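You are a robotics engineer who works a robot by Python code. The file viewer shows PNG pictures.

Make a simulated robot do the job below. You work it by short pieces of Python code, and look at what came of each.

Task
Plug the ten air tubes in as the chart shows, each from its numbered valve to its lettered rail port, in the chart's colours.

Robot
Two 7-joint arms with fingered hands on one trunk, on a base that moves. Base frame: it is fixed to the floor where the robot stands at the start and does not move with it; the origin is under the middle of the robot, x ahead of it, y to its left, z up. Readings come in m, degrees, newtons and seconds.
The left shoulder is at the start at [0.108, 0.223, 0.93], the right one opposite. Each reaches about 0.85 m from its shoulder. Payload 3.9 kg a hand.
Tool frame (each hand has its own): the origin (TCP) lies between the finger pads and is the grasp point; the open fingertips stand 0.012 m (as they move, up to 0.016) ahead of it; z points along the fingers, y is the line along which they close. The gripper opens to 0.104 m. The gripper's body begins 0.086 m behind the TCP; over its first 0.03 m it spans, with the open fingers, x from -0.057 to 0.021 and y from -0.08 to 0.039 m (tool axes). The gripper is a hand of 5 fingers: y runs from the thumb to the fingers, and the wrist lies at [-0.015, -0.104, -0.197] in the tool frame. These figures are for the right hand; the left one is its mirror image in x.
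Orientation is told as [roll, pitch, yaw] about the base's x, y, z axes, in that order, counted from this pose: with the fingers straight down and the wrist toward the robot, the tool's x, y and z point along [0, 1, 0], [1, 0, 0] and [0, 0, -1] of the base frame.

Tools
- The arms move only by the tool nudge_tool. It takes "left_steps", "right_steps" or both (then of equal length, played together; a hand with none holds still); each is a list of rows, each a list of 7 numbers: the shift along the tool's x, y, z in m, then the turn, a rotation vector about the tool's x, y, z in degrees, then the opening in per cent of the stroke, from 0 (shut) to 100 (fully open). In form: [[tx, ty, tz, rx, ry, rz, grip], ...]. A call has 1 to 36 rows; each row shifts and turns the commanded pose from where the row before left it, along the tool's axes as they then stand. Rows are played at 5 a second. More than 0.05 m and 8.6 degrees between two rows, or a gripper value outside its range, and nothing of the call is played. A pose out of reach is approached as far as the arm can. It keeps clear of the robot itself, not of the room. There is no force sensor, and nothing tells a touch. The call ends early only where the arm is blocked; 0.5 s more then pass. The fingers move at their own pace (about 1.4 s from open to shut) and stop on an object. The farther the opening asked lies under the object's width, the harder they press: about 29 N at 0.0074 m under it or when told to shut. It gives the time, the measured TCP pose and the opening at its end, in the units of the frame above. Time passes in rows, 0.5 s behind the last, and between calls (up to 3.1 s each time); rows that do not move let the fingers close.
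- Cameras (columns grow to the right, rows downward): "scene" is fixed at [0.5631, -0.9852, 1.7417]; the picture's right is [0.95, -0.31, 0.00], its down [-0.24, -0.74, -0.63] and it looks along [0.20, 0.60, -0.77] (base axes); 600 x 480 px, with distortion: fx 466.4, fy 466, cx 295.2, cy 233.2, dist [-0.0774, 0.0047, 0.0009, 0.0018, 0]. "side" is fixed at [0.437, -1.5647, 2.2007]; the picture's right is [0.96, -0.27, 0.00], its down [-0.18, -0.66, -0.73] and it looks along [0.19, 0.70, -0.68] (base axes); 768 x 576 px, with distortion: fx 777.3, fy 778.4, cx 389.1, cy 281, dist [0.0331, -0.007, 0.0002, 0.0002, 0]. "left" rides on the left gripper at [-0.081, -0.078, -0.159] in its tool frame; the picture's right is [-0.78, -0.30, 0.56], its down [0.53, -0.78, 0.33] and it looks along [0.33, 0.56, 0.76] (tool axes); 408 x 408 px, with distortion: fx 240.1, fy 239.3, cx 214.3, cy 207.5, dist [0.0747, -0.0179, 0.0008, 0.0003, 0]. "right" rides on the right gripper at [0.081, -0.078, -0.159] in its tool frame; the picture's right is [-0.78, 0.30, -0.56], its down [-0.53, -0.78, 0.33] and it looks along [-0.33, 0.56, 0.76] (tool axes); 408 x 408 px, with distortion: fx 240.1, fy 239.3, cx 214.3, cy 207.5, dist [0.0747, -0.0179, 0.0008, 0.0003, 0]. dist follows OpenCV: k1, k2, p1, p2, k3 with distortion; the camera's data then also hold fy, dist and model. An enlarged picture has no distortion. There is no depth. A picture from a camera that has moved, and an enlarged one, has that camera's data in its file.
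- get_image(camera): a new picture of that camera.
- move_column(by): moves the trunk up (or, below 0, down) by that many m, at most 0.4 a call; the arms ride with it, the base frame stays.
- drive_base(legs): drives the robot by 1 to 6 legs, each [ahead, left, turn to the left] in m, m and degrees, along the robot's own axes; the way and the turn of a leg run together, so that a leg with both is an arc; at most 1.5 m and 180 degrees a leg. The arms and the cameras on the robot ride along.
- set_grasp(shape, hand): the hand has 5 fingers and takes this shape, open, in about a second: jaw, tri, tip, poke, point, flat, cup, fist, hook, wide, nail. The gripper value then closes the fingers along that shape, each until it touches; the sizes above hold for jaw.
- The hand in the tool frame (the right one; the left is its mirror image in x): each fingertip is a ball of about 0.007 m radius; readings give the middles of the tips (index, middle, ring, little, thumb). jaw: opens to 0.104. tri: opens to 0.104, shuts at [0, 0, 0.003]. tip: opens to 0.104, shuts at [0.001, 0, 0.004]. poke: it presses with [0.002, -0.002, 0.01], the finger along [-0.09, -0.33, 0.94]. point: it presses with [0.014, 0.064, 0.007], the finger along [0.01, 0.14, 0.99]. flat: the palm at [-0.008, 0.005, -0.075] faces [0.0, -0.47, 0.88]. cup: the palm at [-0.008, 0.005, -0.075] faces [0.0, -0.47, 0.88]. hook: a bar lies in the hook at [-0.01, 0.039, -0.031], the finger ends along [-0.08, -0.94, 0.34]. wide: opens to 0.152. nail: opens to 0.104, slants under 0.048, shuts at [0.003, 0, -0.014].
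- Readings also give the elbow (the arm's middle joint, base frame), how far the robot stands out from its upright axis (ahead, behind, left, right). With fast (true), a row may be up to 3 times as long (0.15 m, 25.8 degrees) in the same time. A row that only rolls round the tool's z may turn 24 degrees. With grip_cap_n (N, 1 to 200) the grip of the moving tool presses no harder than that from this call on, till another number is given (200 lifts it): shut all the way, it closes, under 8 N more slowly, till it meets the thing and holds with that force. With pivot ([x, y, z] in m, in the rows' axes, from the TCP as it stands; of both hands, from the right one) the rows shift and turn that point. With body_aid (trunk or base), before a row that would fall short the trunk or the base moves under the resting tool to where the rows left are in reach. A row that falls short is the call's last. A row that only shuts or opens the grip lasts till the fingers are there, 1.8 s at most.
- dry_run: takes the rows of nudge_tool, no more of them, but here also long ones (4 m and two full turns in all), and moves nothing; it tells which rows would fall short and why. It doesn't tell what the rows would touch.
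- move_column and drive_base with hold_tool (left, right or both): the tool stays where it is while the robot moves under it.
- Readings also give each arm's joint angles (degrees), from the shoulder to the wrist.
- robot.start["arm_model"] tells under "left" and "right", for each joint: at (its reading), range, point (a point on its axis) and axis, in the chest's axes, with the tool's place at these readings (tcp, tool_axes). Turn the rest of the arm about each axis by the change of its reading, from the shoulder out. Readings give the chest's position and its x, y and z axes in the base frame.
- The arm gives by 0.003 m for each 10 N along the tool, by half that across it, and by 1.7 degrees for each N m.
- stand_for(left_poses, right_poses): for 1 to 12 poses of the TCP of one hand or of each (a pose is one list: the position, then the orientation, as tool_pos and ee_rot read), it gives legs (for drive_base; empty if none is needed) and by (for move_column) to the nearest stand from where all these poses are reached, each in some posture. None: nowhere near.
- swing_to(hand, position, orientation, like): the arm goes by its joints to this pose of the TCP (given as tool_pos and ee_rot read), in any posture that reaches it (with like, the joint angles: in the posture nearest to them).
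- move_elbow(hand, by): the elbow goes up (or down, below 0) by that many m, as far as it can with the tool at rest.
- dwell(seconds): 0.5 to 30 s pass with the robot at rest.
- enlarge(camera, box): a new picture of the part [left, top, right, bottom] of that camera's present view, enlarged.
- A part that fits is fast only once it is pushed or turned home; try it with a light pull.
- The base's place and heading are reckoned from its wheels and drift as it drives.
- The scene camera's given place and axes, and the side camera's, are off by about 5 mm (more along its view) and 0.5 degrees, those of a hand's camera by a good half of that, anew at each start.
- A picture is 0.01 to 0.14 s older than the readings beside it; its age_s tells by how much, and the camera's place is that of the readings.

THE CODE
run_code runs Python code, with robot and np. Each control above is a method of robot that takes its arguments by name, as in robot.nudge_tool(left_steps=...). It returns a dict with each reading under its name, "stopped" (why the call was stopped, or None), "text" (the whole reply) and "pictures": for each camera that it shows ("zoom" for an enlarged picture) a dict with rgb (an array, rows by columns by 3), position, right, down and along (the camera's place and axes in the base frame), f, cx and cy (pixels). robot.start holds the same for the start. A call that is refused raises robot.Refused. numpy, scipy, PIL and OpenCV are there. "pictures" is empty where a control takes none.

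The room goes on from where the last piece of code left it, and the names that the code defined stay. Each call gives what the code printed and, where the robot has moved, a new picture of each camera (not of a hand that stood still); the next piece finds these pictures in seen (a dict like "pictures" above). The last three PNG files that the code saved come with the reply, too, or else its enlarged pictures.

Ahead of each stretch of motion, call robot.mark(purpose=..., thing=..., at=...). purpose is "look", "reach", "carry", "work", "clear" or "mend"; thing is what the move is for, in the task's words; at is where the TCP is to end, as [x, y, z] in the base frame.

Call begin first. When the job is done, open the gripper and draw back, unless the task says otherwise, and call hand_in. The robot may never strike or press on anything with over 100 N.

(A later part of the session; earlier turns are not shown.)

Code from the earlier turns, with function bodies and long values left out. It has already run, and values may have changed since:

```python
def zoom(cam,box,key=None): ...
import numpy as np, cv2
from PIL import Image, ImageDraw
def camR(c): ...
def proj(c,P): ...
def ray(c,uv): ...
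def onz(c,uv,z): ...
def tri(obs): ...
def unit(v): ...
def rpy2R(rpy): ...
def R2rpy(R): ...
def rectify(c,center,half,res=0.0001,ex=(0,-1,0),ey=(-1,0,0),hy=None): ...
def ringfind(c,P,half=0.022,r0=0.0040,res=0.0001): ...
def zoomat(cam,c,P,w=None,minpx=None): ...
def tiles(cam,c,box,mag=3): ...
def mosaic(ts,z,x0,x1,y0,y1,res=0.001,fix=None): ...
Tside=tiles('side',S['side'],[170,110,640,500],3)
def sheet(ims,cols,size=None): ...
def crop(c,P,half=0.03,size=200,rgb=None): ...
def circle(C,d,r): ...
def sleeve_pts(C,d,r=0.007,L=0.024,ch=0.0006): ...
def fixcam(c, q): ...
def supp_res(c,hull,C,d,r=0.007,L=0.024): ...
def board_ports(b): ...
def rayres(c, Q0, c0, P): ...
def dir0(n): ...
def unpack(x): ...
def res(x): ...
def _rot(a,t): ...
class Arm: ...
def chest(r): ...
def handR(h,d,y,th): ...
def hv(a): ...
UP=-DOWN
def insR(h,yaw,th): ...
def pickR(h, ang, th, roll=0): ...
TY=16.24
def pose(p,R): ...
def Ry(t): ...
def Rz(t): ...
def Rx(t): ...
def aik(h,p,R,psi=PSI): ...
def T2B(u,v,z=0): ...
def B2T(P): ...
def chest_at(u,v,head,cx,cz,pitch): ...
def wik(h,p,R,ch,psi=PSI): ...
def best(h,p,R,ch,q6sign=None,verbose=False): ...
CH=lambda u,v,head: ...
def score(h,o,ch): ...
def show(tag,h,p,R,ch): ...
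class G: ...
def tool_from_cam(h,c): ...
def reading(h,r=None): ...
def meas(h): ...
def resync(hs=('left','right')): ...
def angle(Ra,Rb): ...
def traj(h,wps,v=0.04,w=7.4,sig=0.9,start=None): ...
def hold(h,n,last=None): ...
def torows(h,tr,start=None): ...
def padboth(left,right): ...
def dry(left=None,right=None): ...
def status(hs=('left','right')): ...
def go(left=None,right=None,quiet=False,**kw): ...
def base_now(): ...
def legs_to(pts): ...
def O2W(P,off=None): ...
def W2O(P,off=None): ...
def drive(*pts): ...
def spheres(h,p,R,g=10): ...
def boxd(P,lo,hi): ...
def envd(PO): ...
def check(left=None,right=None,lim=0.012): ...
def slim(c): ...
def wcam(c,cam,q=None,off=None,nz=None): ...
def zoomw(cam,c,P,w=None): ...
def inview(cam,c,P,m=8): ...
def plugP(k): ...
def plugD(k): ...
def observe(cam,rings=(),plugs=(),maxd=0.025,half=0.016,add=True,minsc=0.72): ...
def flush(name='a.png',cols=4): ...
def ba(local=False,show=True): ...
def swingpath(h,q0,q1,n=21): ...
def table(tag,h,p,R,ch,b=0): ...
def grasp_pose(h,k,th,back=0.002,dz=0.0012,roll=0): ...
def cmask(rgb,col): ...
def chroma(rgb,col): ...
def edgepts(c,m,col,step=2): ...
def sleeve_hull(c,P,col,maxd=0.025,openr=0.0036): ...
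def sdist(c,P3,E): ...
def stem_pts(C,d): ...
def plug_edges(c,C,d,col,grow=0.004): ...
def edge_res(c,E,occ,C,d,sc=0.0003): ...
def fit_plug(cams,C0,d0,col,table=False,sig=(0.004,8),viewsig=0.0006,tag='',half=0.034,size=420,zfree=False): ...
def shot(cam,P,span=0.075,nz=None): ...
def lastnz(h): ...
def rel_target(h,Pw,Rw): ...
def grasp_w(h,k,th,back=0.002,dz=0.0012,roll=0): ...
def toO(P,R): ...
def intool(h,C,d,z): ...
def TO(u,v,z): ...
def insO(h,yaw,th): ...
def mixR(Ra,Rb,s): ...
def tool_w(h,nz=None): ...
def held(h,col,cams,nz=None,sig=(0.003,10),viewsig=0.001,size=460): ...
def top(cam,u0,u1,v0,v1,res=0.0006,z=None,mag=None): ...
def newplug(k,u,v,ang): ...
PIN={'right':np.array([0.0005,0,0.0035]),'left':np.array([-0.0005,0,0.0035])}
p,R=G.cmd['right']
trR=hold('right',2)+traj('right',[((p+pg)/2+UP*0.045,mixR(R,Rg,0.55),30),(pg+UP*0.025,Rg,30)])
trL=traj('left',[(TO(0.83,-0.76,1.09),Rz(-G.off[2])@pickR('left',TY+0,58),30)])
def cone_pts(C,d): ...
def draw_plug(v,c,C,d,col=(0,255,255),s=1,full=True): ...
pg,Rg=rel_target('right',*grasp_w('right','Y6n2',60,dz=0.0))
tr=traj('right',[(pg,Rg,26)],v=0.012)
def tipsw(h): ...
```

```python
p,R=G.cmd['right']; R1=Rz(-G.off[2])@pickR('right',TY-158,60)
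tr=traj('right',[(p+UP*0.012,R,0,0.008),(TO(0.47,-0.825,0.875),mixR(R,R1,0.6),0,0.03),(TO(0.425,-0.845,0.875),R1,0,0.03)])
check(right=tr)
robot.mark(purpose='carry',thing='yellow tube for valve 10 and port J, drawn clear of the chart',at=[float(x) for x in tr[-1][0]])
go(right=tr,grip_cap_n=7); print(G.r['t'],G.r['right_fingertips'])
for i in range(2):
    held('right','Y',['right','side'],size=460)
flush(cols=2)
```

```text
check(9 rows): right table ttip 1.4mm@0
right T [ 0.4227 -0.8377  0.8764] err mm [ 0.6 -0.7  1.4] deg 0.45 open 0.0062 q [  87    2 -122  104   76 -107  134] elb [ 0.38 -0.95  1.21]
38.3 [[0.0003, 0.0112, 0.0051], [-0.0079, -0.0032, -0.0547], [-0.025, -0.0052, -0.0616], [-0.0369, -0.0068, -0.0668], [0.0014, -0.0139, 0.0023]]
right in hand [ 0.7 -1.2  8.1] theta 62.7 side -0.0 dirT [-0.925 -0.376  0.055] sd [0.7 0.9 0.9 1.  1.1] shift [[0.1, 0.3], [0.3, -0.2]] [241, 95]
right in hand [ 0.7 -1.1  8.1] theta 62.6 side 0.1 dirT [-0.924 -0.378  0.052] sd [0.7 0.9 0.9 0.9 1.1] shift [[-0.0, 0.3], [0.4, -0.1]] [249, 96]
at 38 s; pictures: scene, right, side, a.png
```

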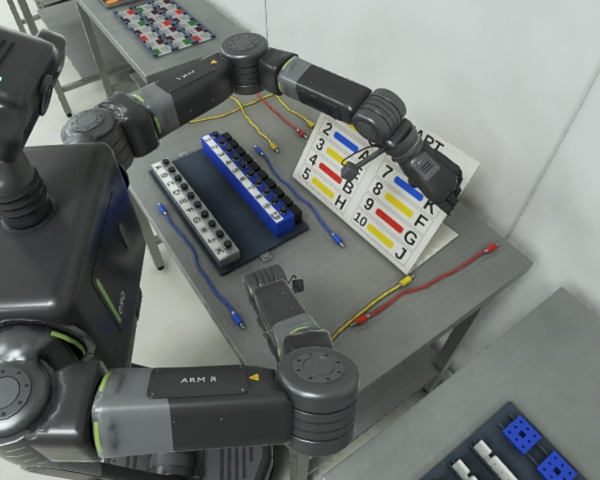

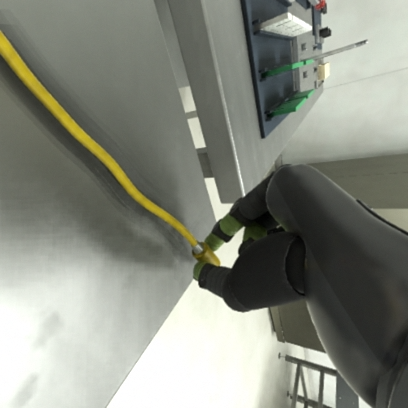

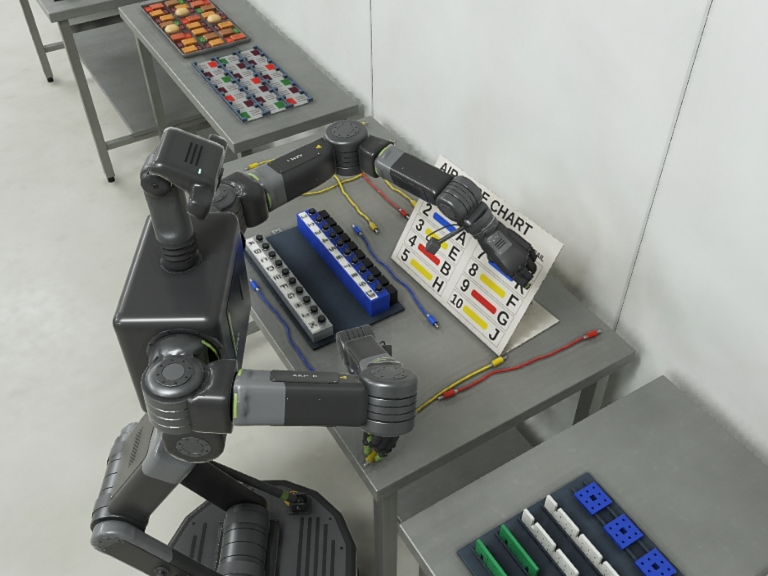

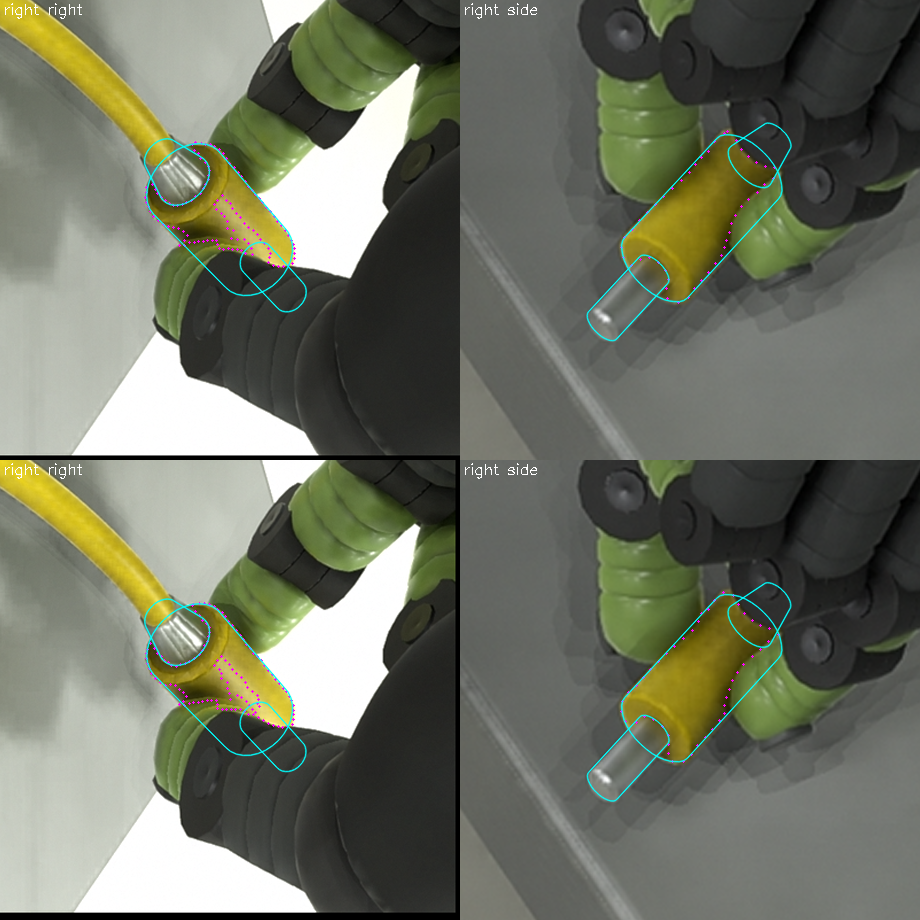

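```python
G.r=robot.dwell(seconds=3); print(G.r['right_opening'],G.r['right_fingertips'])
held('right','Y',['right','side'],size=460); flush(cols=2)
```

```text
0.0065 [[0.0003, 0.0112, 0.0051], [-0.0079, -0.0032, -0.0547], [-0.025, -0.0052, -0.0616], [-0.0369, -0.0068, -0.0668], [0.0014, -0.0139, 0.0023]]
right in hand [ 0.6 -1.1  8.1] theta 62.8 side 0.1 dirT [-0.924 -0.377  0.057] sd [0.7 0.9 0.9 0.9 1.1] shift [[-0.0, 0.3], [0.4, -0.2]] [247, 97]
at 41 s; pictures: scene, side, a.png
```

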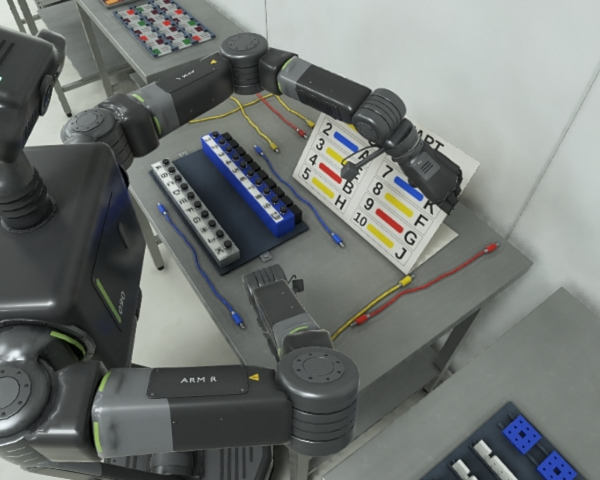

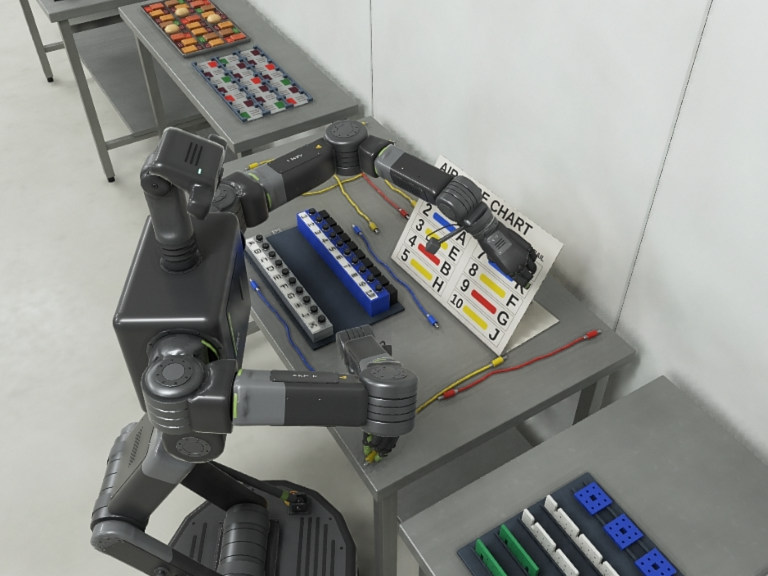

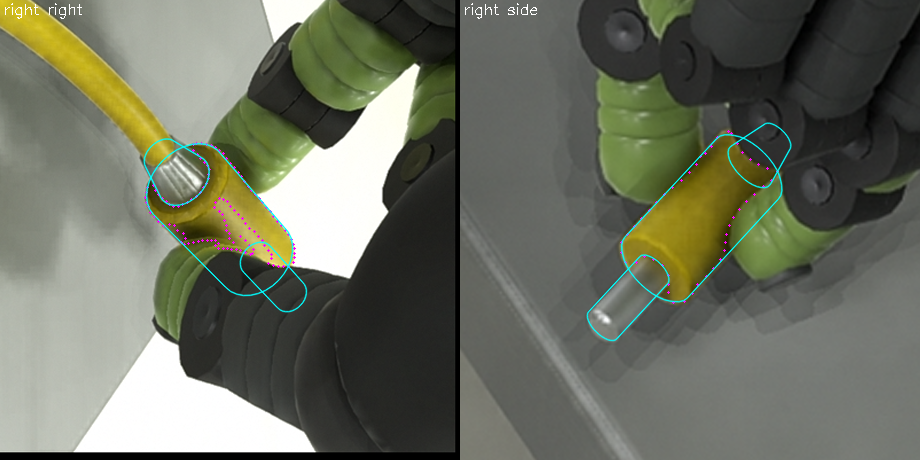

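```python
G.ims=[top(c,0.58,0.90,-0.88,-0.68,0.0005) for c in ('scene','side')]; flush()
```

```text
at 41 s; pictures: a.png
```

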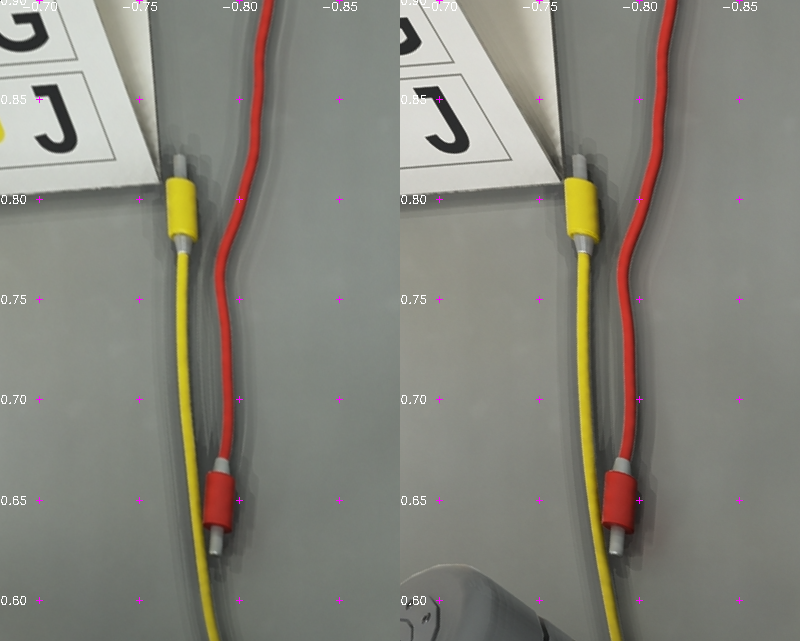

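```python
from scipy.ndimage import distance_transform_edt
cR=robot.get_image(camera='right')['pictures']['right']; cRw=wcam(cR,'right')
zS=shot('side',T2B(0.55,-0.80,0.86),0.36)
def centerline(c,col):
    m=cmask(c['rgb'],col); d=distance_transform_edt(m); mx=cv2.dilate(d,np.ones((3,3)))
    return np.argwhere((d>=mx-0.3)&(d>1.2))[:,::-1].astype(float)
A=centerline(cRw,'Y'); Bc=centerline(zS,'Y'); rb=np.array([ray(zS,b) for b in Bc]); out=[]
for a in A[::6]:
    da=ray(cRw,a); n=np.cross(da,rb); n/=np.linalg.norm(n,axis=1)[:,None]; e=np.abs(n@(zS['position']-cRw['position'])); j=e.argmin()
    if e[j]<0.0006: P,_=tri([(cRw,a),(zS,Bc[j])]); out.append(B2T(P)-[0,0,G.zt])
out=np.array(out); print(out[np.argsort(out[:,0])][::2])
Image.fromarray(zS['rgb']).save('a.png')
```

```text
[[ 0.4122 -0.8551  0.0195]
 [ 0.4322 -0.8465  0.022 ]
 [ 0.5665 -0.7895  0.0033]]
at 41 s; pictures: a.png
```

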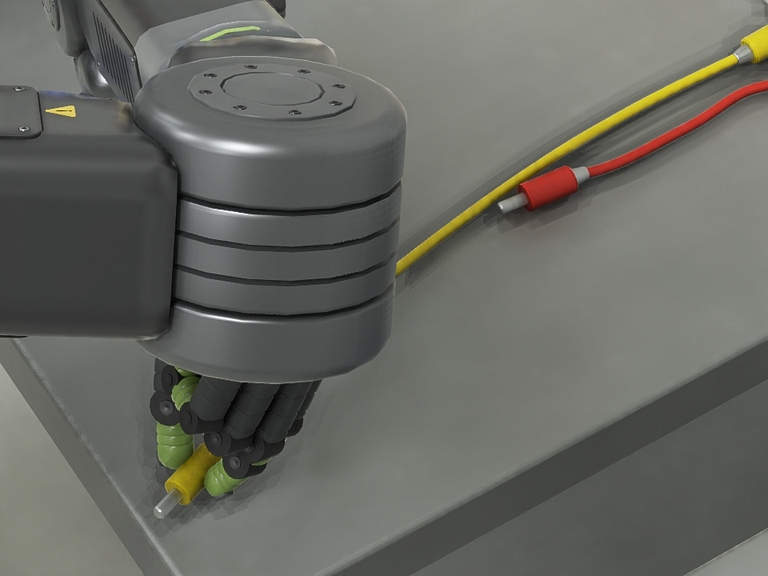

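```python
p,R=G.cmd['right']; Rup=insO('right',-75,62)
tr=traj('right',[(p+UP*0.015,mixR(R,Rup,0.1)),(TO(0.50,-0.85,0.925),mixR(R,Rup,0.45))],v=0.03)
check(right=tr); dry(right=tr)
robot.mark(purpose='carry',thing='yellow tube for valve 10 and port J',at=[float(x) for x in TO(0.47,-0.56,0.95)])
go(right=tr)
drive((0.15,-0.34,-35)); status()
held('right','Y',['right','side','scene']); 
G.ims+=[top('side',0.40,0.84,-0.88,-0.44,0.00096)]; flush(cols=4)
```

```text
check(9 rows): clear
dry(9 rows): every row is in reach
right fingertips at the last pose, as now bent (base frame): [[0.721, -0.676, 0.921], [0.695, -0.676, 0.977], [0.679, -0.684, 0.981], [0.667, -0.69, 0.983], [0.706, -0.656, 0.922]]
right T [ 0.4977 -0.8412  0.9263] err mm [0.2 0.4 1.3] deg 0.41 open 0.0065 q [  93   16 -118  122   50  -96  158] elb [ 0.34 -1.02  1.24]
base [  0.145  -0.332 -35.04 ] None
left T [ 0.7583 -0.5373  1.0901] err mm [0. 0. 0.] deg 0.00 open 0.0327 q [ 93  43 -90  89  71 -49 -17] elb [ 0.61 -0.13  1.25]
right T [ 0.4227 -0.601   0.926 ] err mm [0. 0. 0.] deg 0.00 open 0.0 q [  93   16 -118  122   50  -96  158] elb [ 0.25 -0.76  1.25]
right in hand [ 0.6 -1.1  8.1] theta 62.8 side 0.1 dirT [-0.757 -0.211 -0.619] sd [3.  3.  3.  9.9 9.9] shift [[0.0, 0.0], [0.0, 0.0], [0.0, 0.0]] [0, 0, 0]
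at 46 s; pictures: scene, right, left, side, a.png
```

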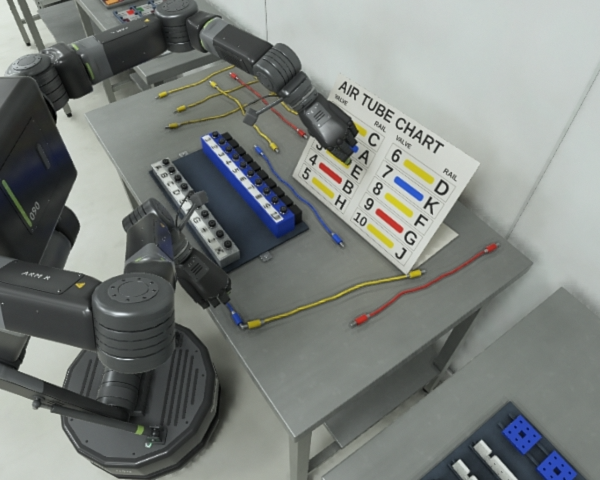

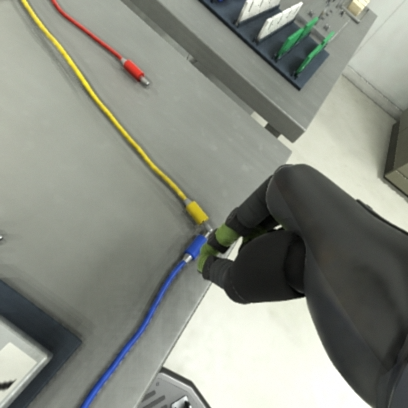

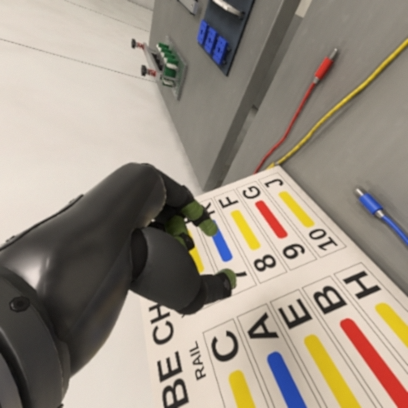

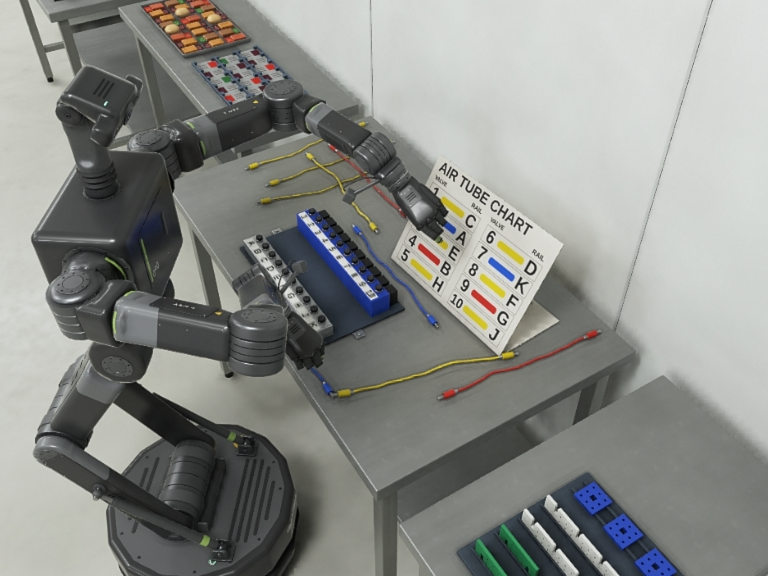

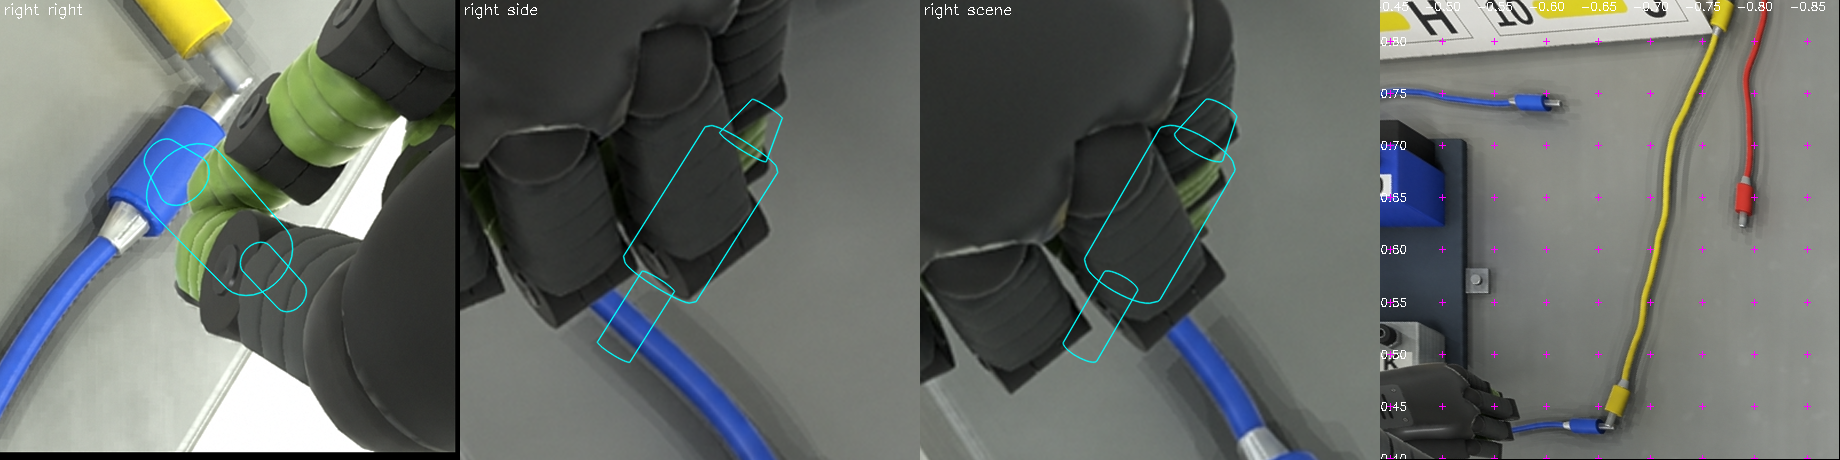

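```python
c=robot.get_image(camera='side')['pictures']['side']
z=zoom('side',[440,270,568,366]); 
old=mosaic(Tside,G.zp,0.93,1.06,-0.58,-0.42,0.0003,fix=lambda c:wcam(c,'side')); new=mosaic([z],G.zp,0.93,1.06,-0.58,-0.42,0.0003,fix=lambda c:wcam(c,'side'))
G.ims=[np.array(old),np.array(new)]; flush('b.png')
observe('right',rings=['K','J','H'],plugs=['R2n']); observe('left',rings=['10','9'],plugs=['B1r','R2n'])
newplug('Y6n3',0.455,-0.668,167); newplug('B2r2',0.432,-0.637,-92); newplug('Y6f3',0.828,-0.770,-8)
observe('side',plugs=['Y6n3','B2r2','Y6f3'],maxd=0.012); observe('scene',plugs=['Y6n3','Y6f3'],maxd=0.012); observe('right',plugs=['Y6n3'],maxd=0.015)
ba(local=True); flush(cols=5)
print(B2T(plugP('Y6n3')),np.degrees(G.PL['Y6n3'][2])-TY)
ch=chest(G.r)
for th in (55,60,65): show('near %d'%th,'right',*toO(*grasp_w('right','Y6n3',th)),ch)
```

```text
right R2n(4.4,-1.2,1.8deg) rim 0.75
left B1r(-0.2,-1.6,-0.8deg) rim 0.72 R2n(-0.2,-0.1,-0.1deg) rim 0.87
side Y6n3(1.1,0.2,-6.4deg) rim 0.97 B2r2(-0.2,-1.6,0.4deg) rim 0.72 Y6f3(-1.8,1.4,-9.7deg) rim 0.94
scene Y6n3(0.9,-0.4,-5.5deg) rim 0.92 Y6f3(-1.8,1.4,-9.4deg) rim 0.92
right Y6n3(4.5,-5.3,-1.1deg) rim 0.83
off [ 6.2 -3.7] -0.52 rms 0.42
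 nz left [-0.9  0.3  0.2] [-0.1  -0.19 -0.14]
 nz right [-0.5  0.7  0.1] [-0.08 -0.06  0.01]
[ 0.456  -0.6685  0.8573] 162.90597650191654
near 55        b0 s=0.8 psi= 130 (np.float64(110.0), np.float64(140.0)) [  84.  -11. -135.   44.  103. -103.  112.] [ 0.33 -0.64  1.19]
near 55        b1 s=0.8 psi= 130 (np.float64(110.0), np.float64(140.0)) [  84.  -11. -135.   44.  -77.  103.  -68.] [ 0.33 -0.64  1.19]
near 60        b0 s=0.9 psi= 125 (np.float64(105.00000000000001), np.float64(140.0)) [  86.   -7. -130.   53.   98. -101.  119.] [ 0.32 -0.66  1.2 ]
near 60        b1 s=0.9 psi= 125 (np.float64(105.00000000000001), np.float64(140.0)) [  86.   -7. -130.   53.  -82.  101.  -61.] [ 0.32 -0.66  1.2 ]
near 65        b0 s=1.2 psi= 125 (np.float64(100.0), np.float64(140.0)) [  89.   -5. -129.   61.   97.  -97.  126.] [ 0.32 -0.67  1.21]
near 65        b1 s=1.2 psi= 125 (np.float64(100.0), np.float64(140.0)) [  89.   -5. -129.   61.  -83.   97.  -54.] [ 0.32 -0.67  1.21]
at 46 s; pictures: b.png, a.png
```

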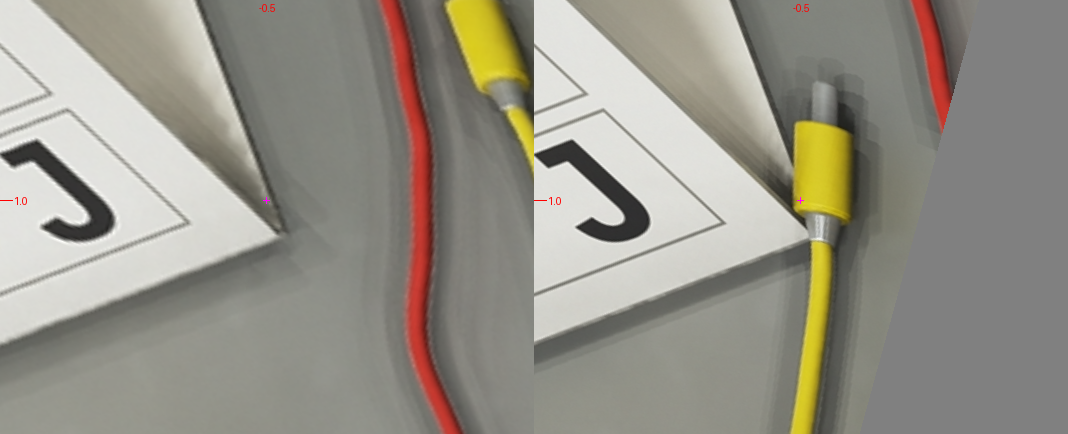

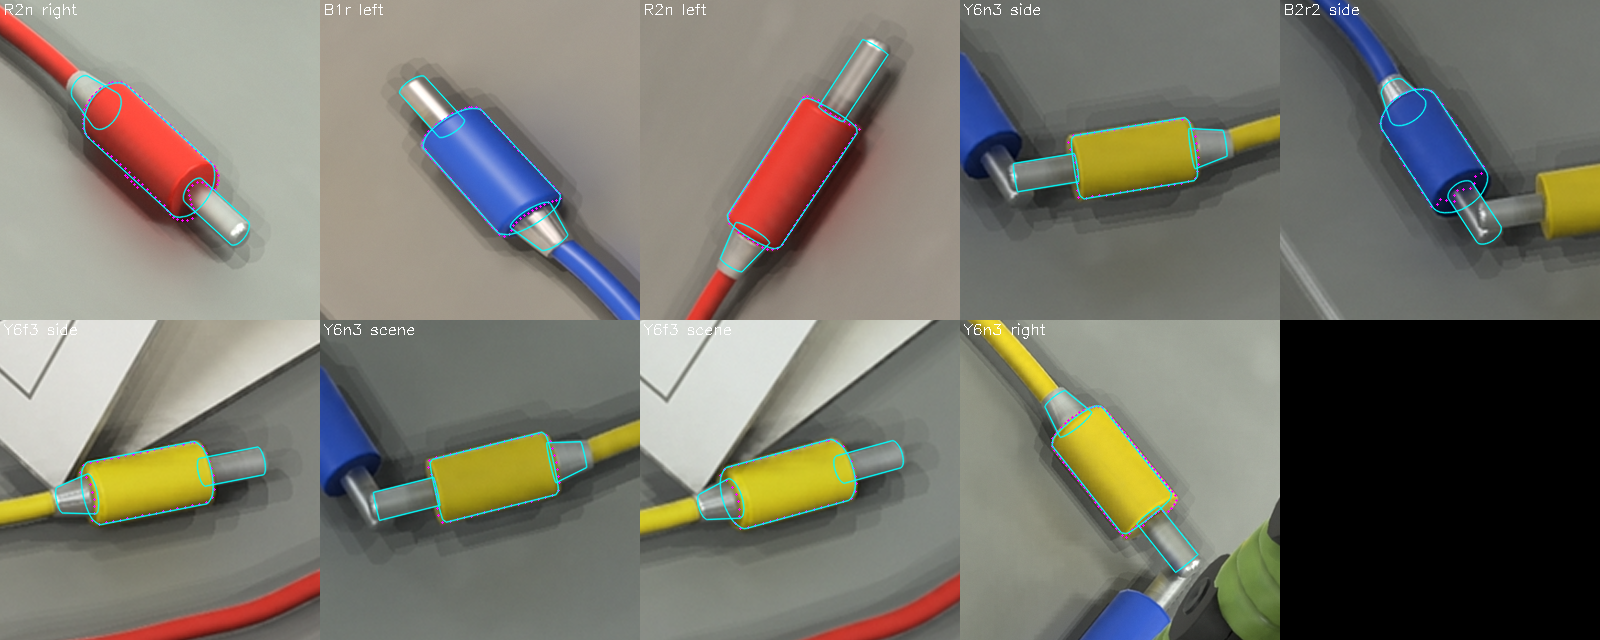

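```python
G.PL['B2r']=G.PL['B2r']  # the old entry stays for the old pictures only
pg,Rg=toO(*grasp_w('right','Y6n3',62,roll=-3))
p,R=G.cmd['right']
tr=traj('right',[(pg+UP*0.03,Rg,26)],v=0.03)
check(right=tr); o=dry(right=tr)
robot.mark(purpose='mend',thing='near plug of the yellow tube for port J, after it slipped',at=[float(x) for x in pg])
go(right=tr)
observe('right',plugs=['Y6n3']); ba(local=True); flush()
```

```text
check(10 rows): clear
dry(10 rows): every row is in reach
right fingertips at the last pose, as now bent (base frame): [[0.623, -0.511, 0.886], [0.641, -0.503, 0.943], [0.63, -0.499, 0.957], [0.624, -0.498, 0.967], [0.622, -0.502, 0.888]]
right T [ 0.4589 -0.6642  0.8914] err mm [ 1.   1.3 -0.5] deg 0.21 open 0.0236 q [  83   -2 -114   60   83 -112  125] elb [ 0.31 -0.68  1.19]
right Y6n3(-6.2,-0.7,1.9deg) rim 0.72
off [ 7.1 -4.1] -0.48 rms 0.52
 nz right [-0.3  1.3  0.1] [-0.16 -0.03 -0.  ]
 nz right [-2.  -0.8  0.1] [ 0.07 -0.19  0.06]
at 49 s; pictures: scene, right, side, a.png
```

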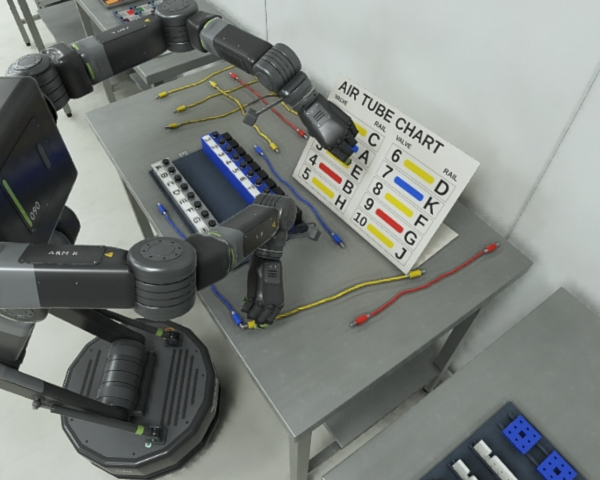

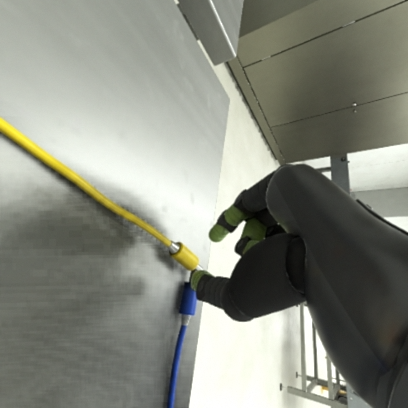

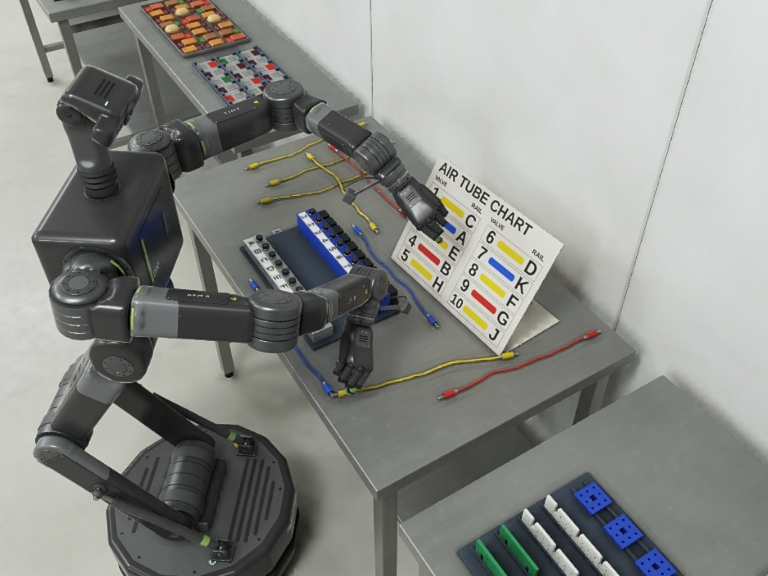

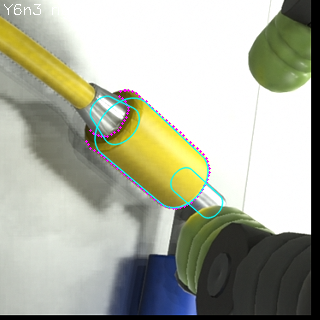

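```python
def seen_in_tool(h,k,size=420,n=1):
    z=shot(h,plugP(k),0.06); C,d=fit_plug([z],plugP(k),plugD(k),k[0],sig=(0.008,6),viewsig=1e-5,size=size,half=0.028,tag=k)
    Ct,dt=intool(h,C,d,z); print(k,'world dev',((C-plugP(k))*1000).round(1),'dir',d.round(3),'sd',(G.fit['sd']*[1e3,1e3,1e3,57,57]).round(1),'tool',(Ct*1000).round(1),dt.round(3))
    return C,d,Ct,dt
for i in range(2): C,d,Ct,dt=seen_in_tool('right','Y6n3',600)
zs=[shot(c,plugP('Y6n3')) for c in ('side','scene')]
C2,d2=fit_plug(zs,plugP('Y6n3'),plugD('Y6n3'),'Y',size=600,viewsig=0.0002); print((C2-plugP('Y6n3'))*1000,d2,G.fit)
print(G.r['right_fingertips'],[(t[2]-G.zt)*1000 for t in tipsw('right')])
flush(cols=2)
```

```text
Y6n3 world dev [2.8 2.1 5.3] dir [-0.991  0.03   0.129] sd [1.8 0.9 1.5 1.  1.4] tool [11.1 -2.5 26.6] [-0.936 -0.011  0.351]
Y6n3 world dev [2.8 2.1 5.3] dir [-0.991  0.029  0.129] sd [1.9 0.9 1.5 1.  1.4] tool [11.1 -2.5 26.6] [-0.937 -0.011  0.35 ]
[-0.701  -1.3206  2.2252] [-0.9981  0.024   0.0571] {'sd': array([0.0002, 0.0009, 0.0014, 0.0283, 0.0357]), 'shift': array([[-0.,  0.],
       [ 0., -0.]]), 'n': [71, 69]}
[[0.0003, 0.0199, 0.0039], [-0.0077, -0.0036, -0.0469], [-0.0254, -0.0074, -0.0562], [-0.0362, -0.008, -0.0618], [-0.0007, -0.0205, 0.0025]] [np.float64(38.14968755797521), np.float64(37.86243286955393)]
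at 49 s; pictures: a.png
```

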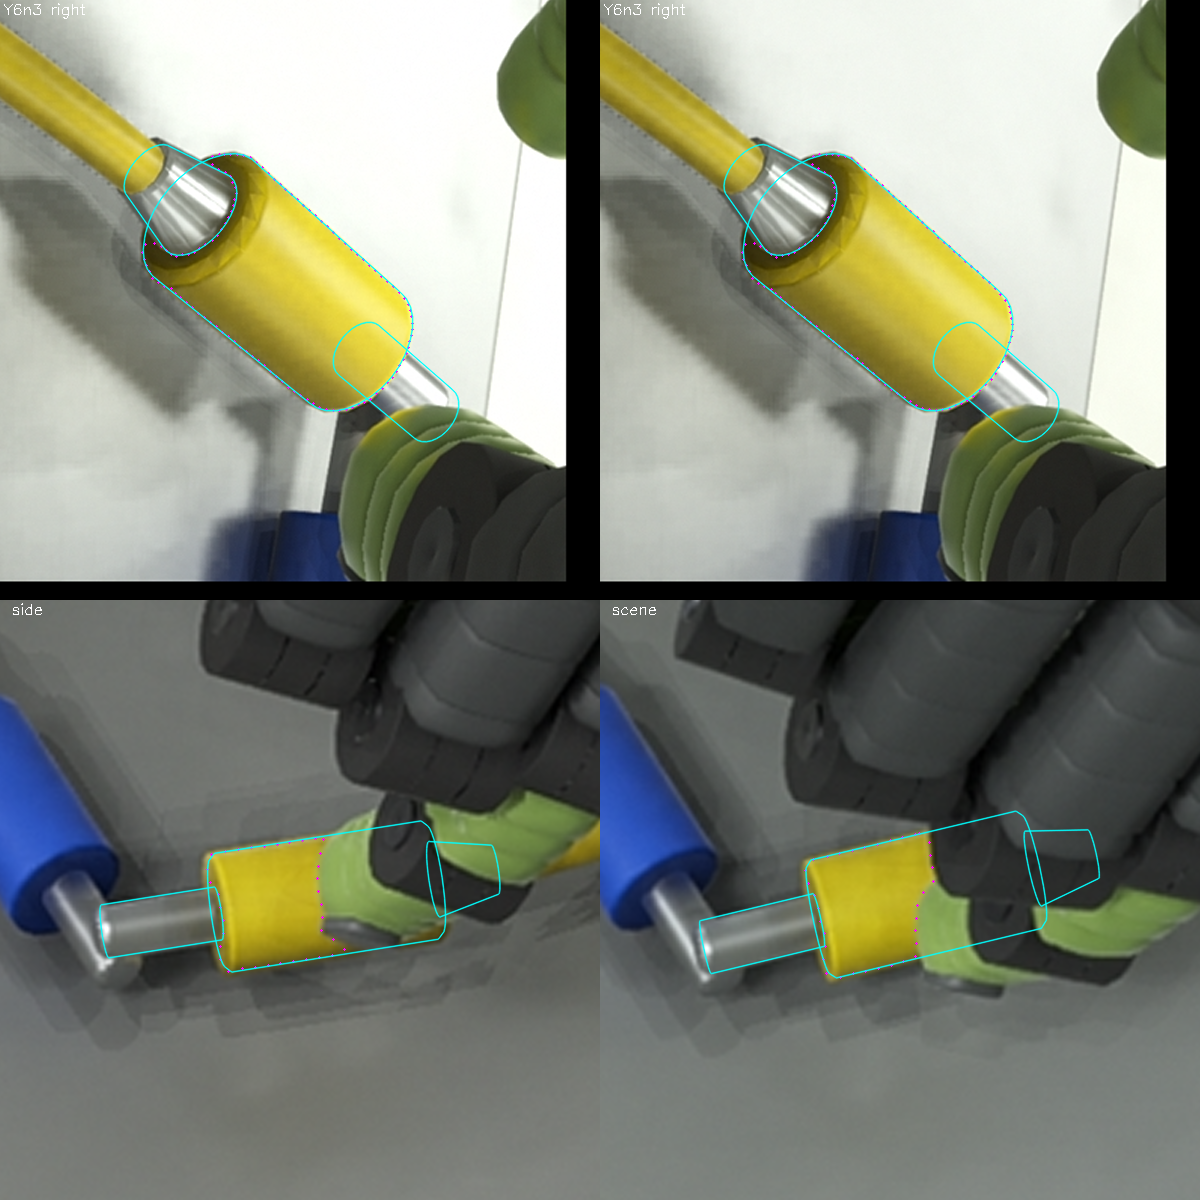

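```python
for v in G.views: v['obs']=[o for o in v['obs'] if o[1]!='Y6n3']
G.views=[v for v in G.views if v['obs']]
ba()
zs=[shot(c,plugP('Y6n3'),0.065) for c in ('right','side','scene')]
C,d=fit_plug(zs,plugP('Y6n3')+UP*0.002,unit(plugD('Y6n3')+UP*0.1),'Y',viewsig=0.0008); print(B2T(C),C[2]-G.zp,d,G.fit)
Ct,dt=intool('right',C,d,fixcam(zs[0],np.r_[G.fit['shift'][0],0,0,0,0])); print(Ct,dt)
def target_from_tool(h,Ct,dt,th,back=0.002,dz=0.0,roll=-3):
    """commanded pose that puts the pinch on a plug seen at (Ct,dt) in the tool frame"""
    p,R=G.cmd[h]; C=p+R@Ct; d=R@dt; y=unit(np.cross(UP,d))*(1 if h=='right' else -1); e=np.cross(y,d); e=e if e[2]<0 else -e
    Rg=handR(h,d,y*np.cos(np.radians(roll))+e*np.sin(np.radians(roll)),th)
    return C-d*back-e*dz-Rg@PIN[h],Rg
pg,Rg=target_from_tool('right',Ct,dt,63,dz=-0.0007); print(pg-G.cmd['right'][0],angle(Rg,G.cmd['right'][1]))
tr=traj('right',[(pg,Rg,26)],v=0.012); check(right=tr); dry(right=tr); flush()
```

```text
scene [-5.7  3.3 -6.1] [-0.21  0.32  0.16] sd [1.5 1.1 1.5]
side [ 2.6  1.6 -0.5] [-0.22 -0.14 -0.06] sd [2.3 1.6 2.4]
left [ 1.9  0.8 -3.6] [ 0.12  0.   -0.55] sd [0.9 1.  0.8]
right [-2.1 -1.1  3.3] [-0.13  0.07 -0.29] sd [0.7 0.9 0.8]
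board [ 0.6686  0.053   0.2859  0.038   0.155  -0.      0.9234  0.9012] sd [1.1 0.9 1.6 0.1 0.2 0.1 0.5 0.6] zp,r,L [0.8573 0.0067 0.0251] sd [0.52 0.04 0.11]
off [ 5.2 -5.6] -0.33 rms 0.48
 nz right [0.2 0.2 0.2] [-0.06  0.05  0.01]
 nz left [-0.4  0.3 -0. ] [-0.04 -0.07 -0.03]
[ 0.4544 -0.6687  0.8597] 0.0023705986602685636 [-0.9914  0.0204  0.1295] {'sd': array([0.0005, 0.0006, 0.0008, 0.0131, 0.0184]), 'shift': array([[-0.0002, -0.0004],
       [ 0.    , -0.0004],
       [-0.    , -0.0005]]), 'n': [217, 71, 69]}
[ 0.0092 -0.0016  0.0308] [-0.9366 -0.0045  0.3503]
[-0.0028  0.0001 -0.0293] 6.497327049831234
check(6 rows): right table ttip 1.4mm@5
dry(6 rows): every row is in reach
right fingertips at the last pose, as now bent (base frame): [[0.618, -0.529, 0.859], [0.641, -0.503, 0.905], [0.632, -0.499, 0.921], [0.626, -0.497, 0.933], [0.619, -0.488, 0.858]]
at 49 s; pictures: scene, side, a.png
```

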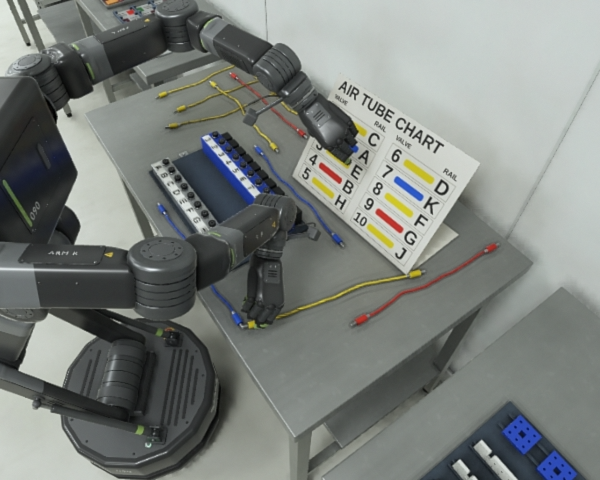

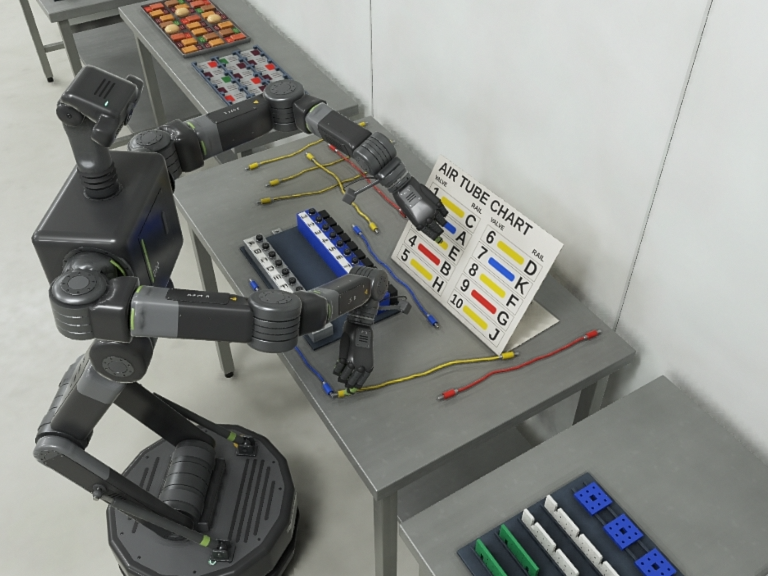

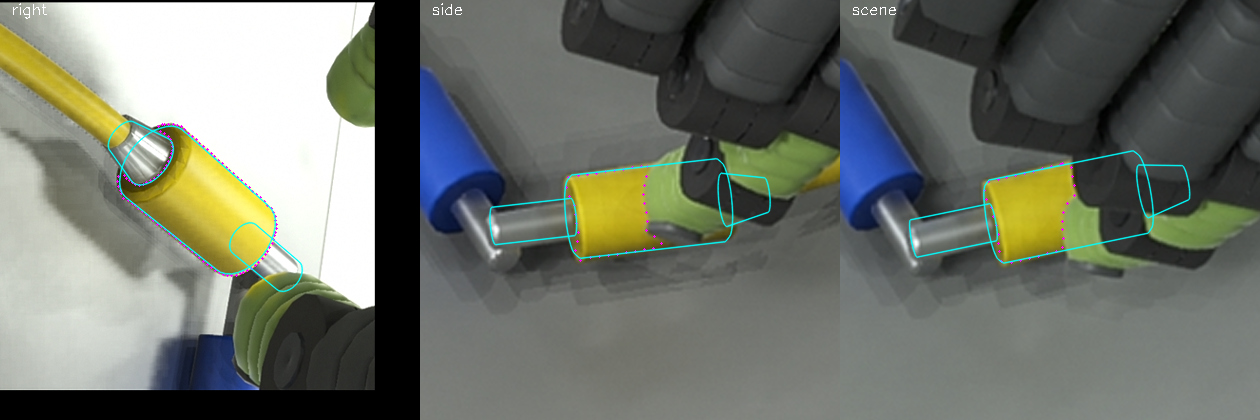

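```python
pg=pg-UP*0.001
tr=traj('right',[(pg,Rg,26)],v=0.012); go(right=tr); print(G.r['right_fingertips'],[(t[2]-G.zt)*1000 for t in tipsw('right')])
def lateral(h,Ct,dt):
    ft=G.r[h+'_fingertips']; m=(np.array(ft[0])+ft[4])/2; e=unit(np.cross([0,1,0],dt)); e=e if e[2]>0 else -e
    print('  plug against the tips: outward %.1f, along %.1f, across %.1f mm'%(((Ct-m)@e)*1000,((Ct-m)@dt)*1000,(Ct-m)[1]*1000))
zs=[shot(c,C,0.065) for c in ('right','side','scene')]
C,d=fit_plug(zs,C,d,'Y',viewsig=0.0008,size=500); Ct,dt=intool('right',C,d,fixcam(zs[0],np.r_[G.fit['shift'][0],0,0,0,0])); print(Ct,dt,G.fit['shift']); lateral('right',Ct,dt); flush()
```

```text
right T [ 0.4558 -0.6637  0.8614] err mm [ 0.7  0.8 -0.1] deg 0.44 open 0.0243 q [  76   -6 -112   46   78 -114  115] elb [ 0.31 -0.66  1.15]
[[0.0003, 0.0199, 0.0039], [-0.0077, -0.0036, -0.0469], [-0.0254, -0.0074, -0.0562], [-0.0362, -0.008, -0.0618], [-0.0023, -0.0209, 0.0033]] [np.float64(8.26291943375368), np.float64(8.422132426684215)]
[-0.0018 -0.0009  0.0033] [-0.8785  0.0185  0.4774] [[-0.0002 -0.0006]
 [-0.0001 -0.0002]
 [-0.0002 -0.0003]]
  plug against the tips: outward -0.6, along 0.6, across -0.4 mm
at 51 s; pictures: scene, right, side, a.png
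```

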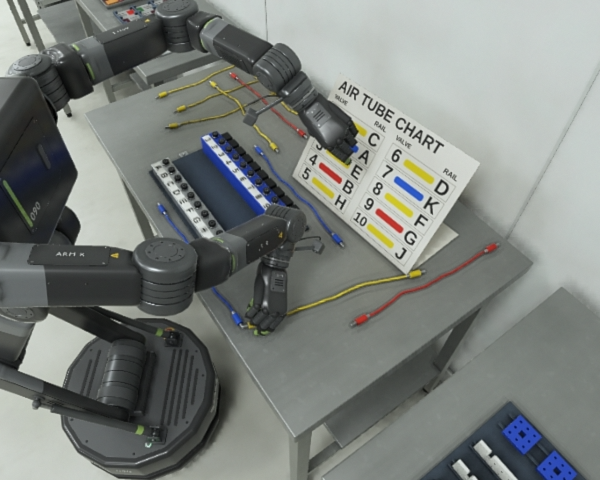

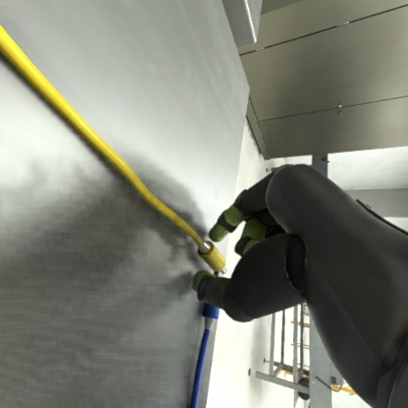

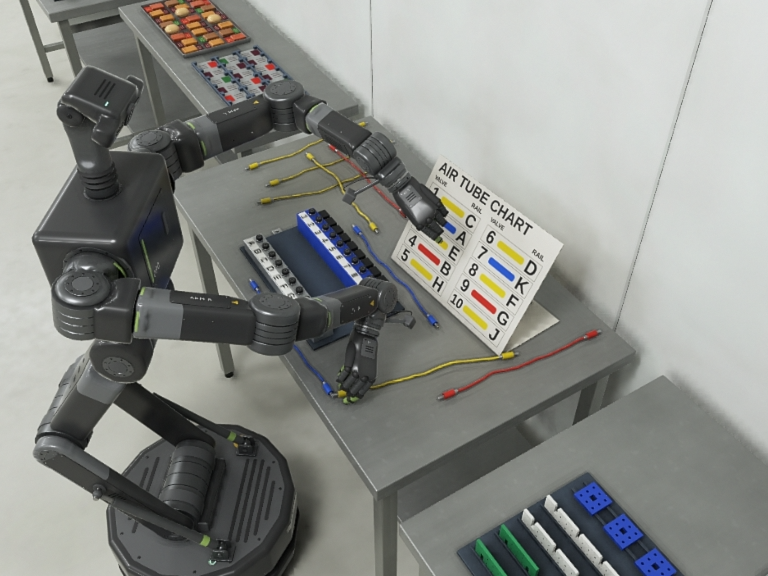

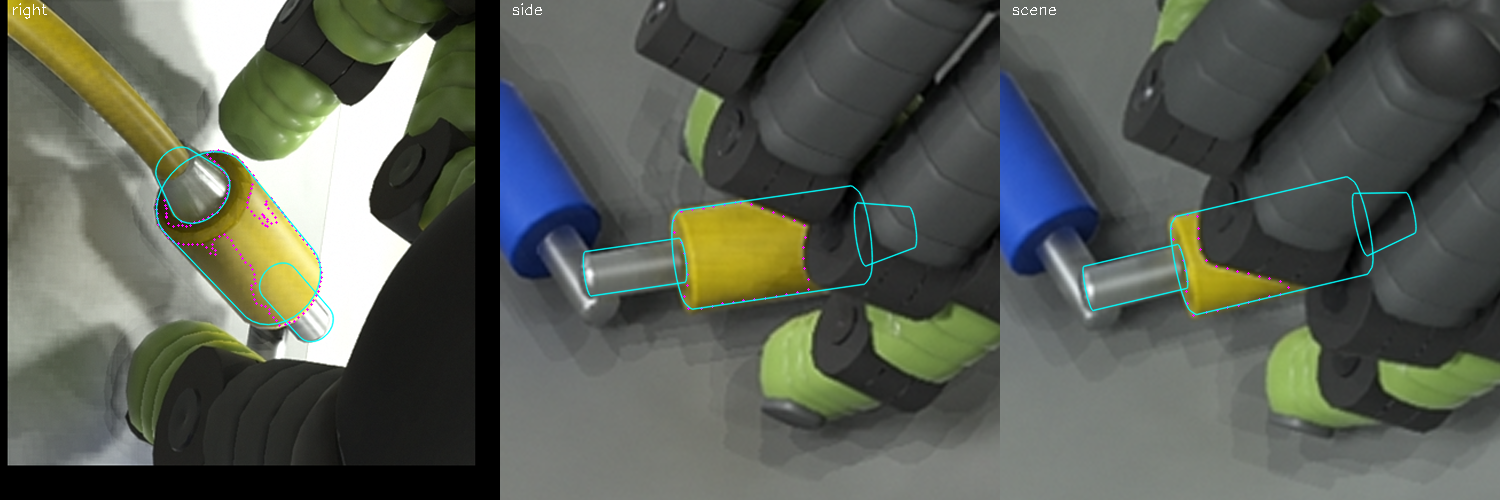

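```python
go(right=[(pg,Rg,0)]*4,grip_cap_n=10); print(G.r['t'],G.r['right_fingertips'])
G.inh['right']=(Ct,dt)
held('right','Y',['right','side','scene'],size=500); lateral('right',*G.inh['right']); flush()
```

```text
right T [ 0.455  -0.6641  0.8621] err mm [0.1 0.2 0.6] deg 0.22 open 0.0078 q [  76   -6 -112   46   78 -114  115] elb [ 0.31 -0.65  1.15]
52.4 [[0.0011, 0.0076, 0.0043], [-0.0082, -0.0037, -0.0546], [-0.0247, -0.0063, -0.0624], [-0.0354, -0.0066, -0.0682], [-0.001, -0.0148, 0.0031]]
right in hand [-1.5 -3.4  2.7] theta 61.1 side 1.6 dirT [-0.957  0.272  0.102] sd [0.7 0.7 0.9 1.2 1.1] shift [[-0.2, -0.7], [-0.2, -0.3], [-0.3, -0.2]] [234, 71, 63]
  plug against the tips: outward -1.6, along 0.9, across 0.2 mm
at 52 s; pictures: scene, right, side, a.png
```

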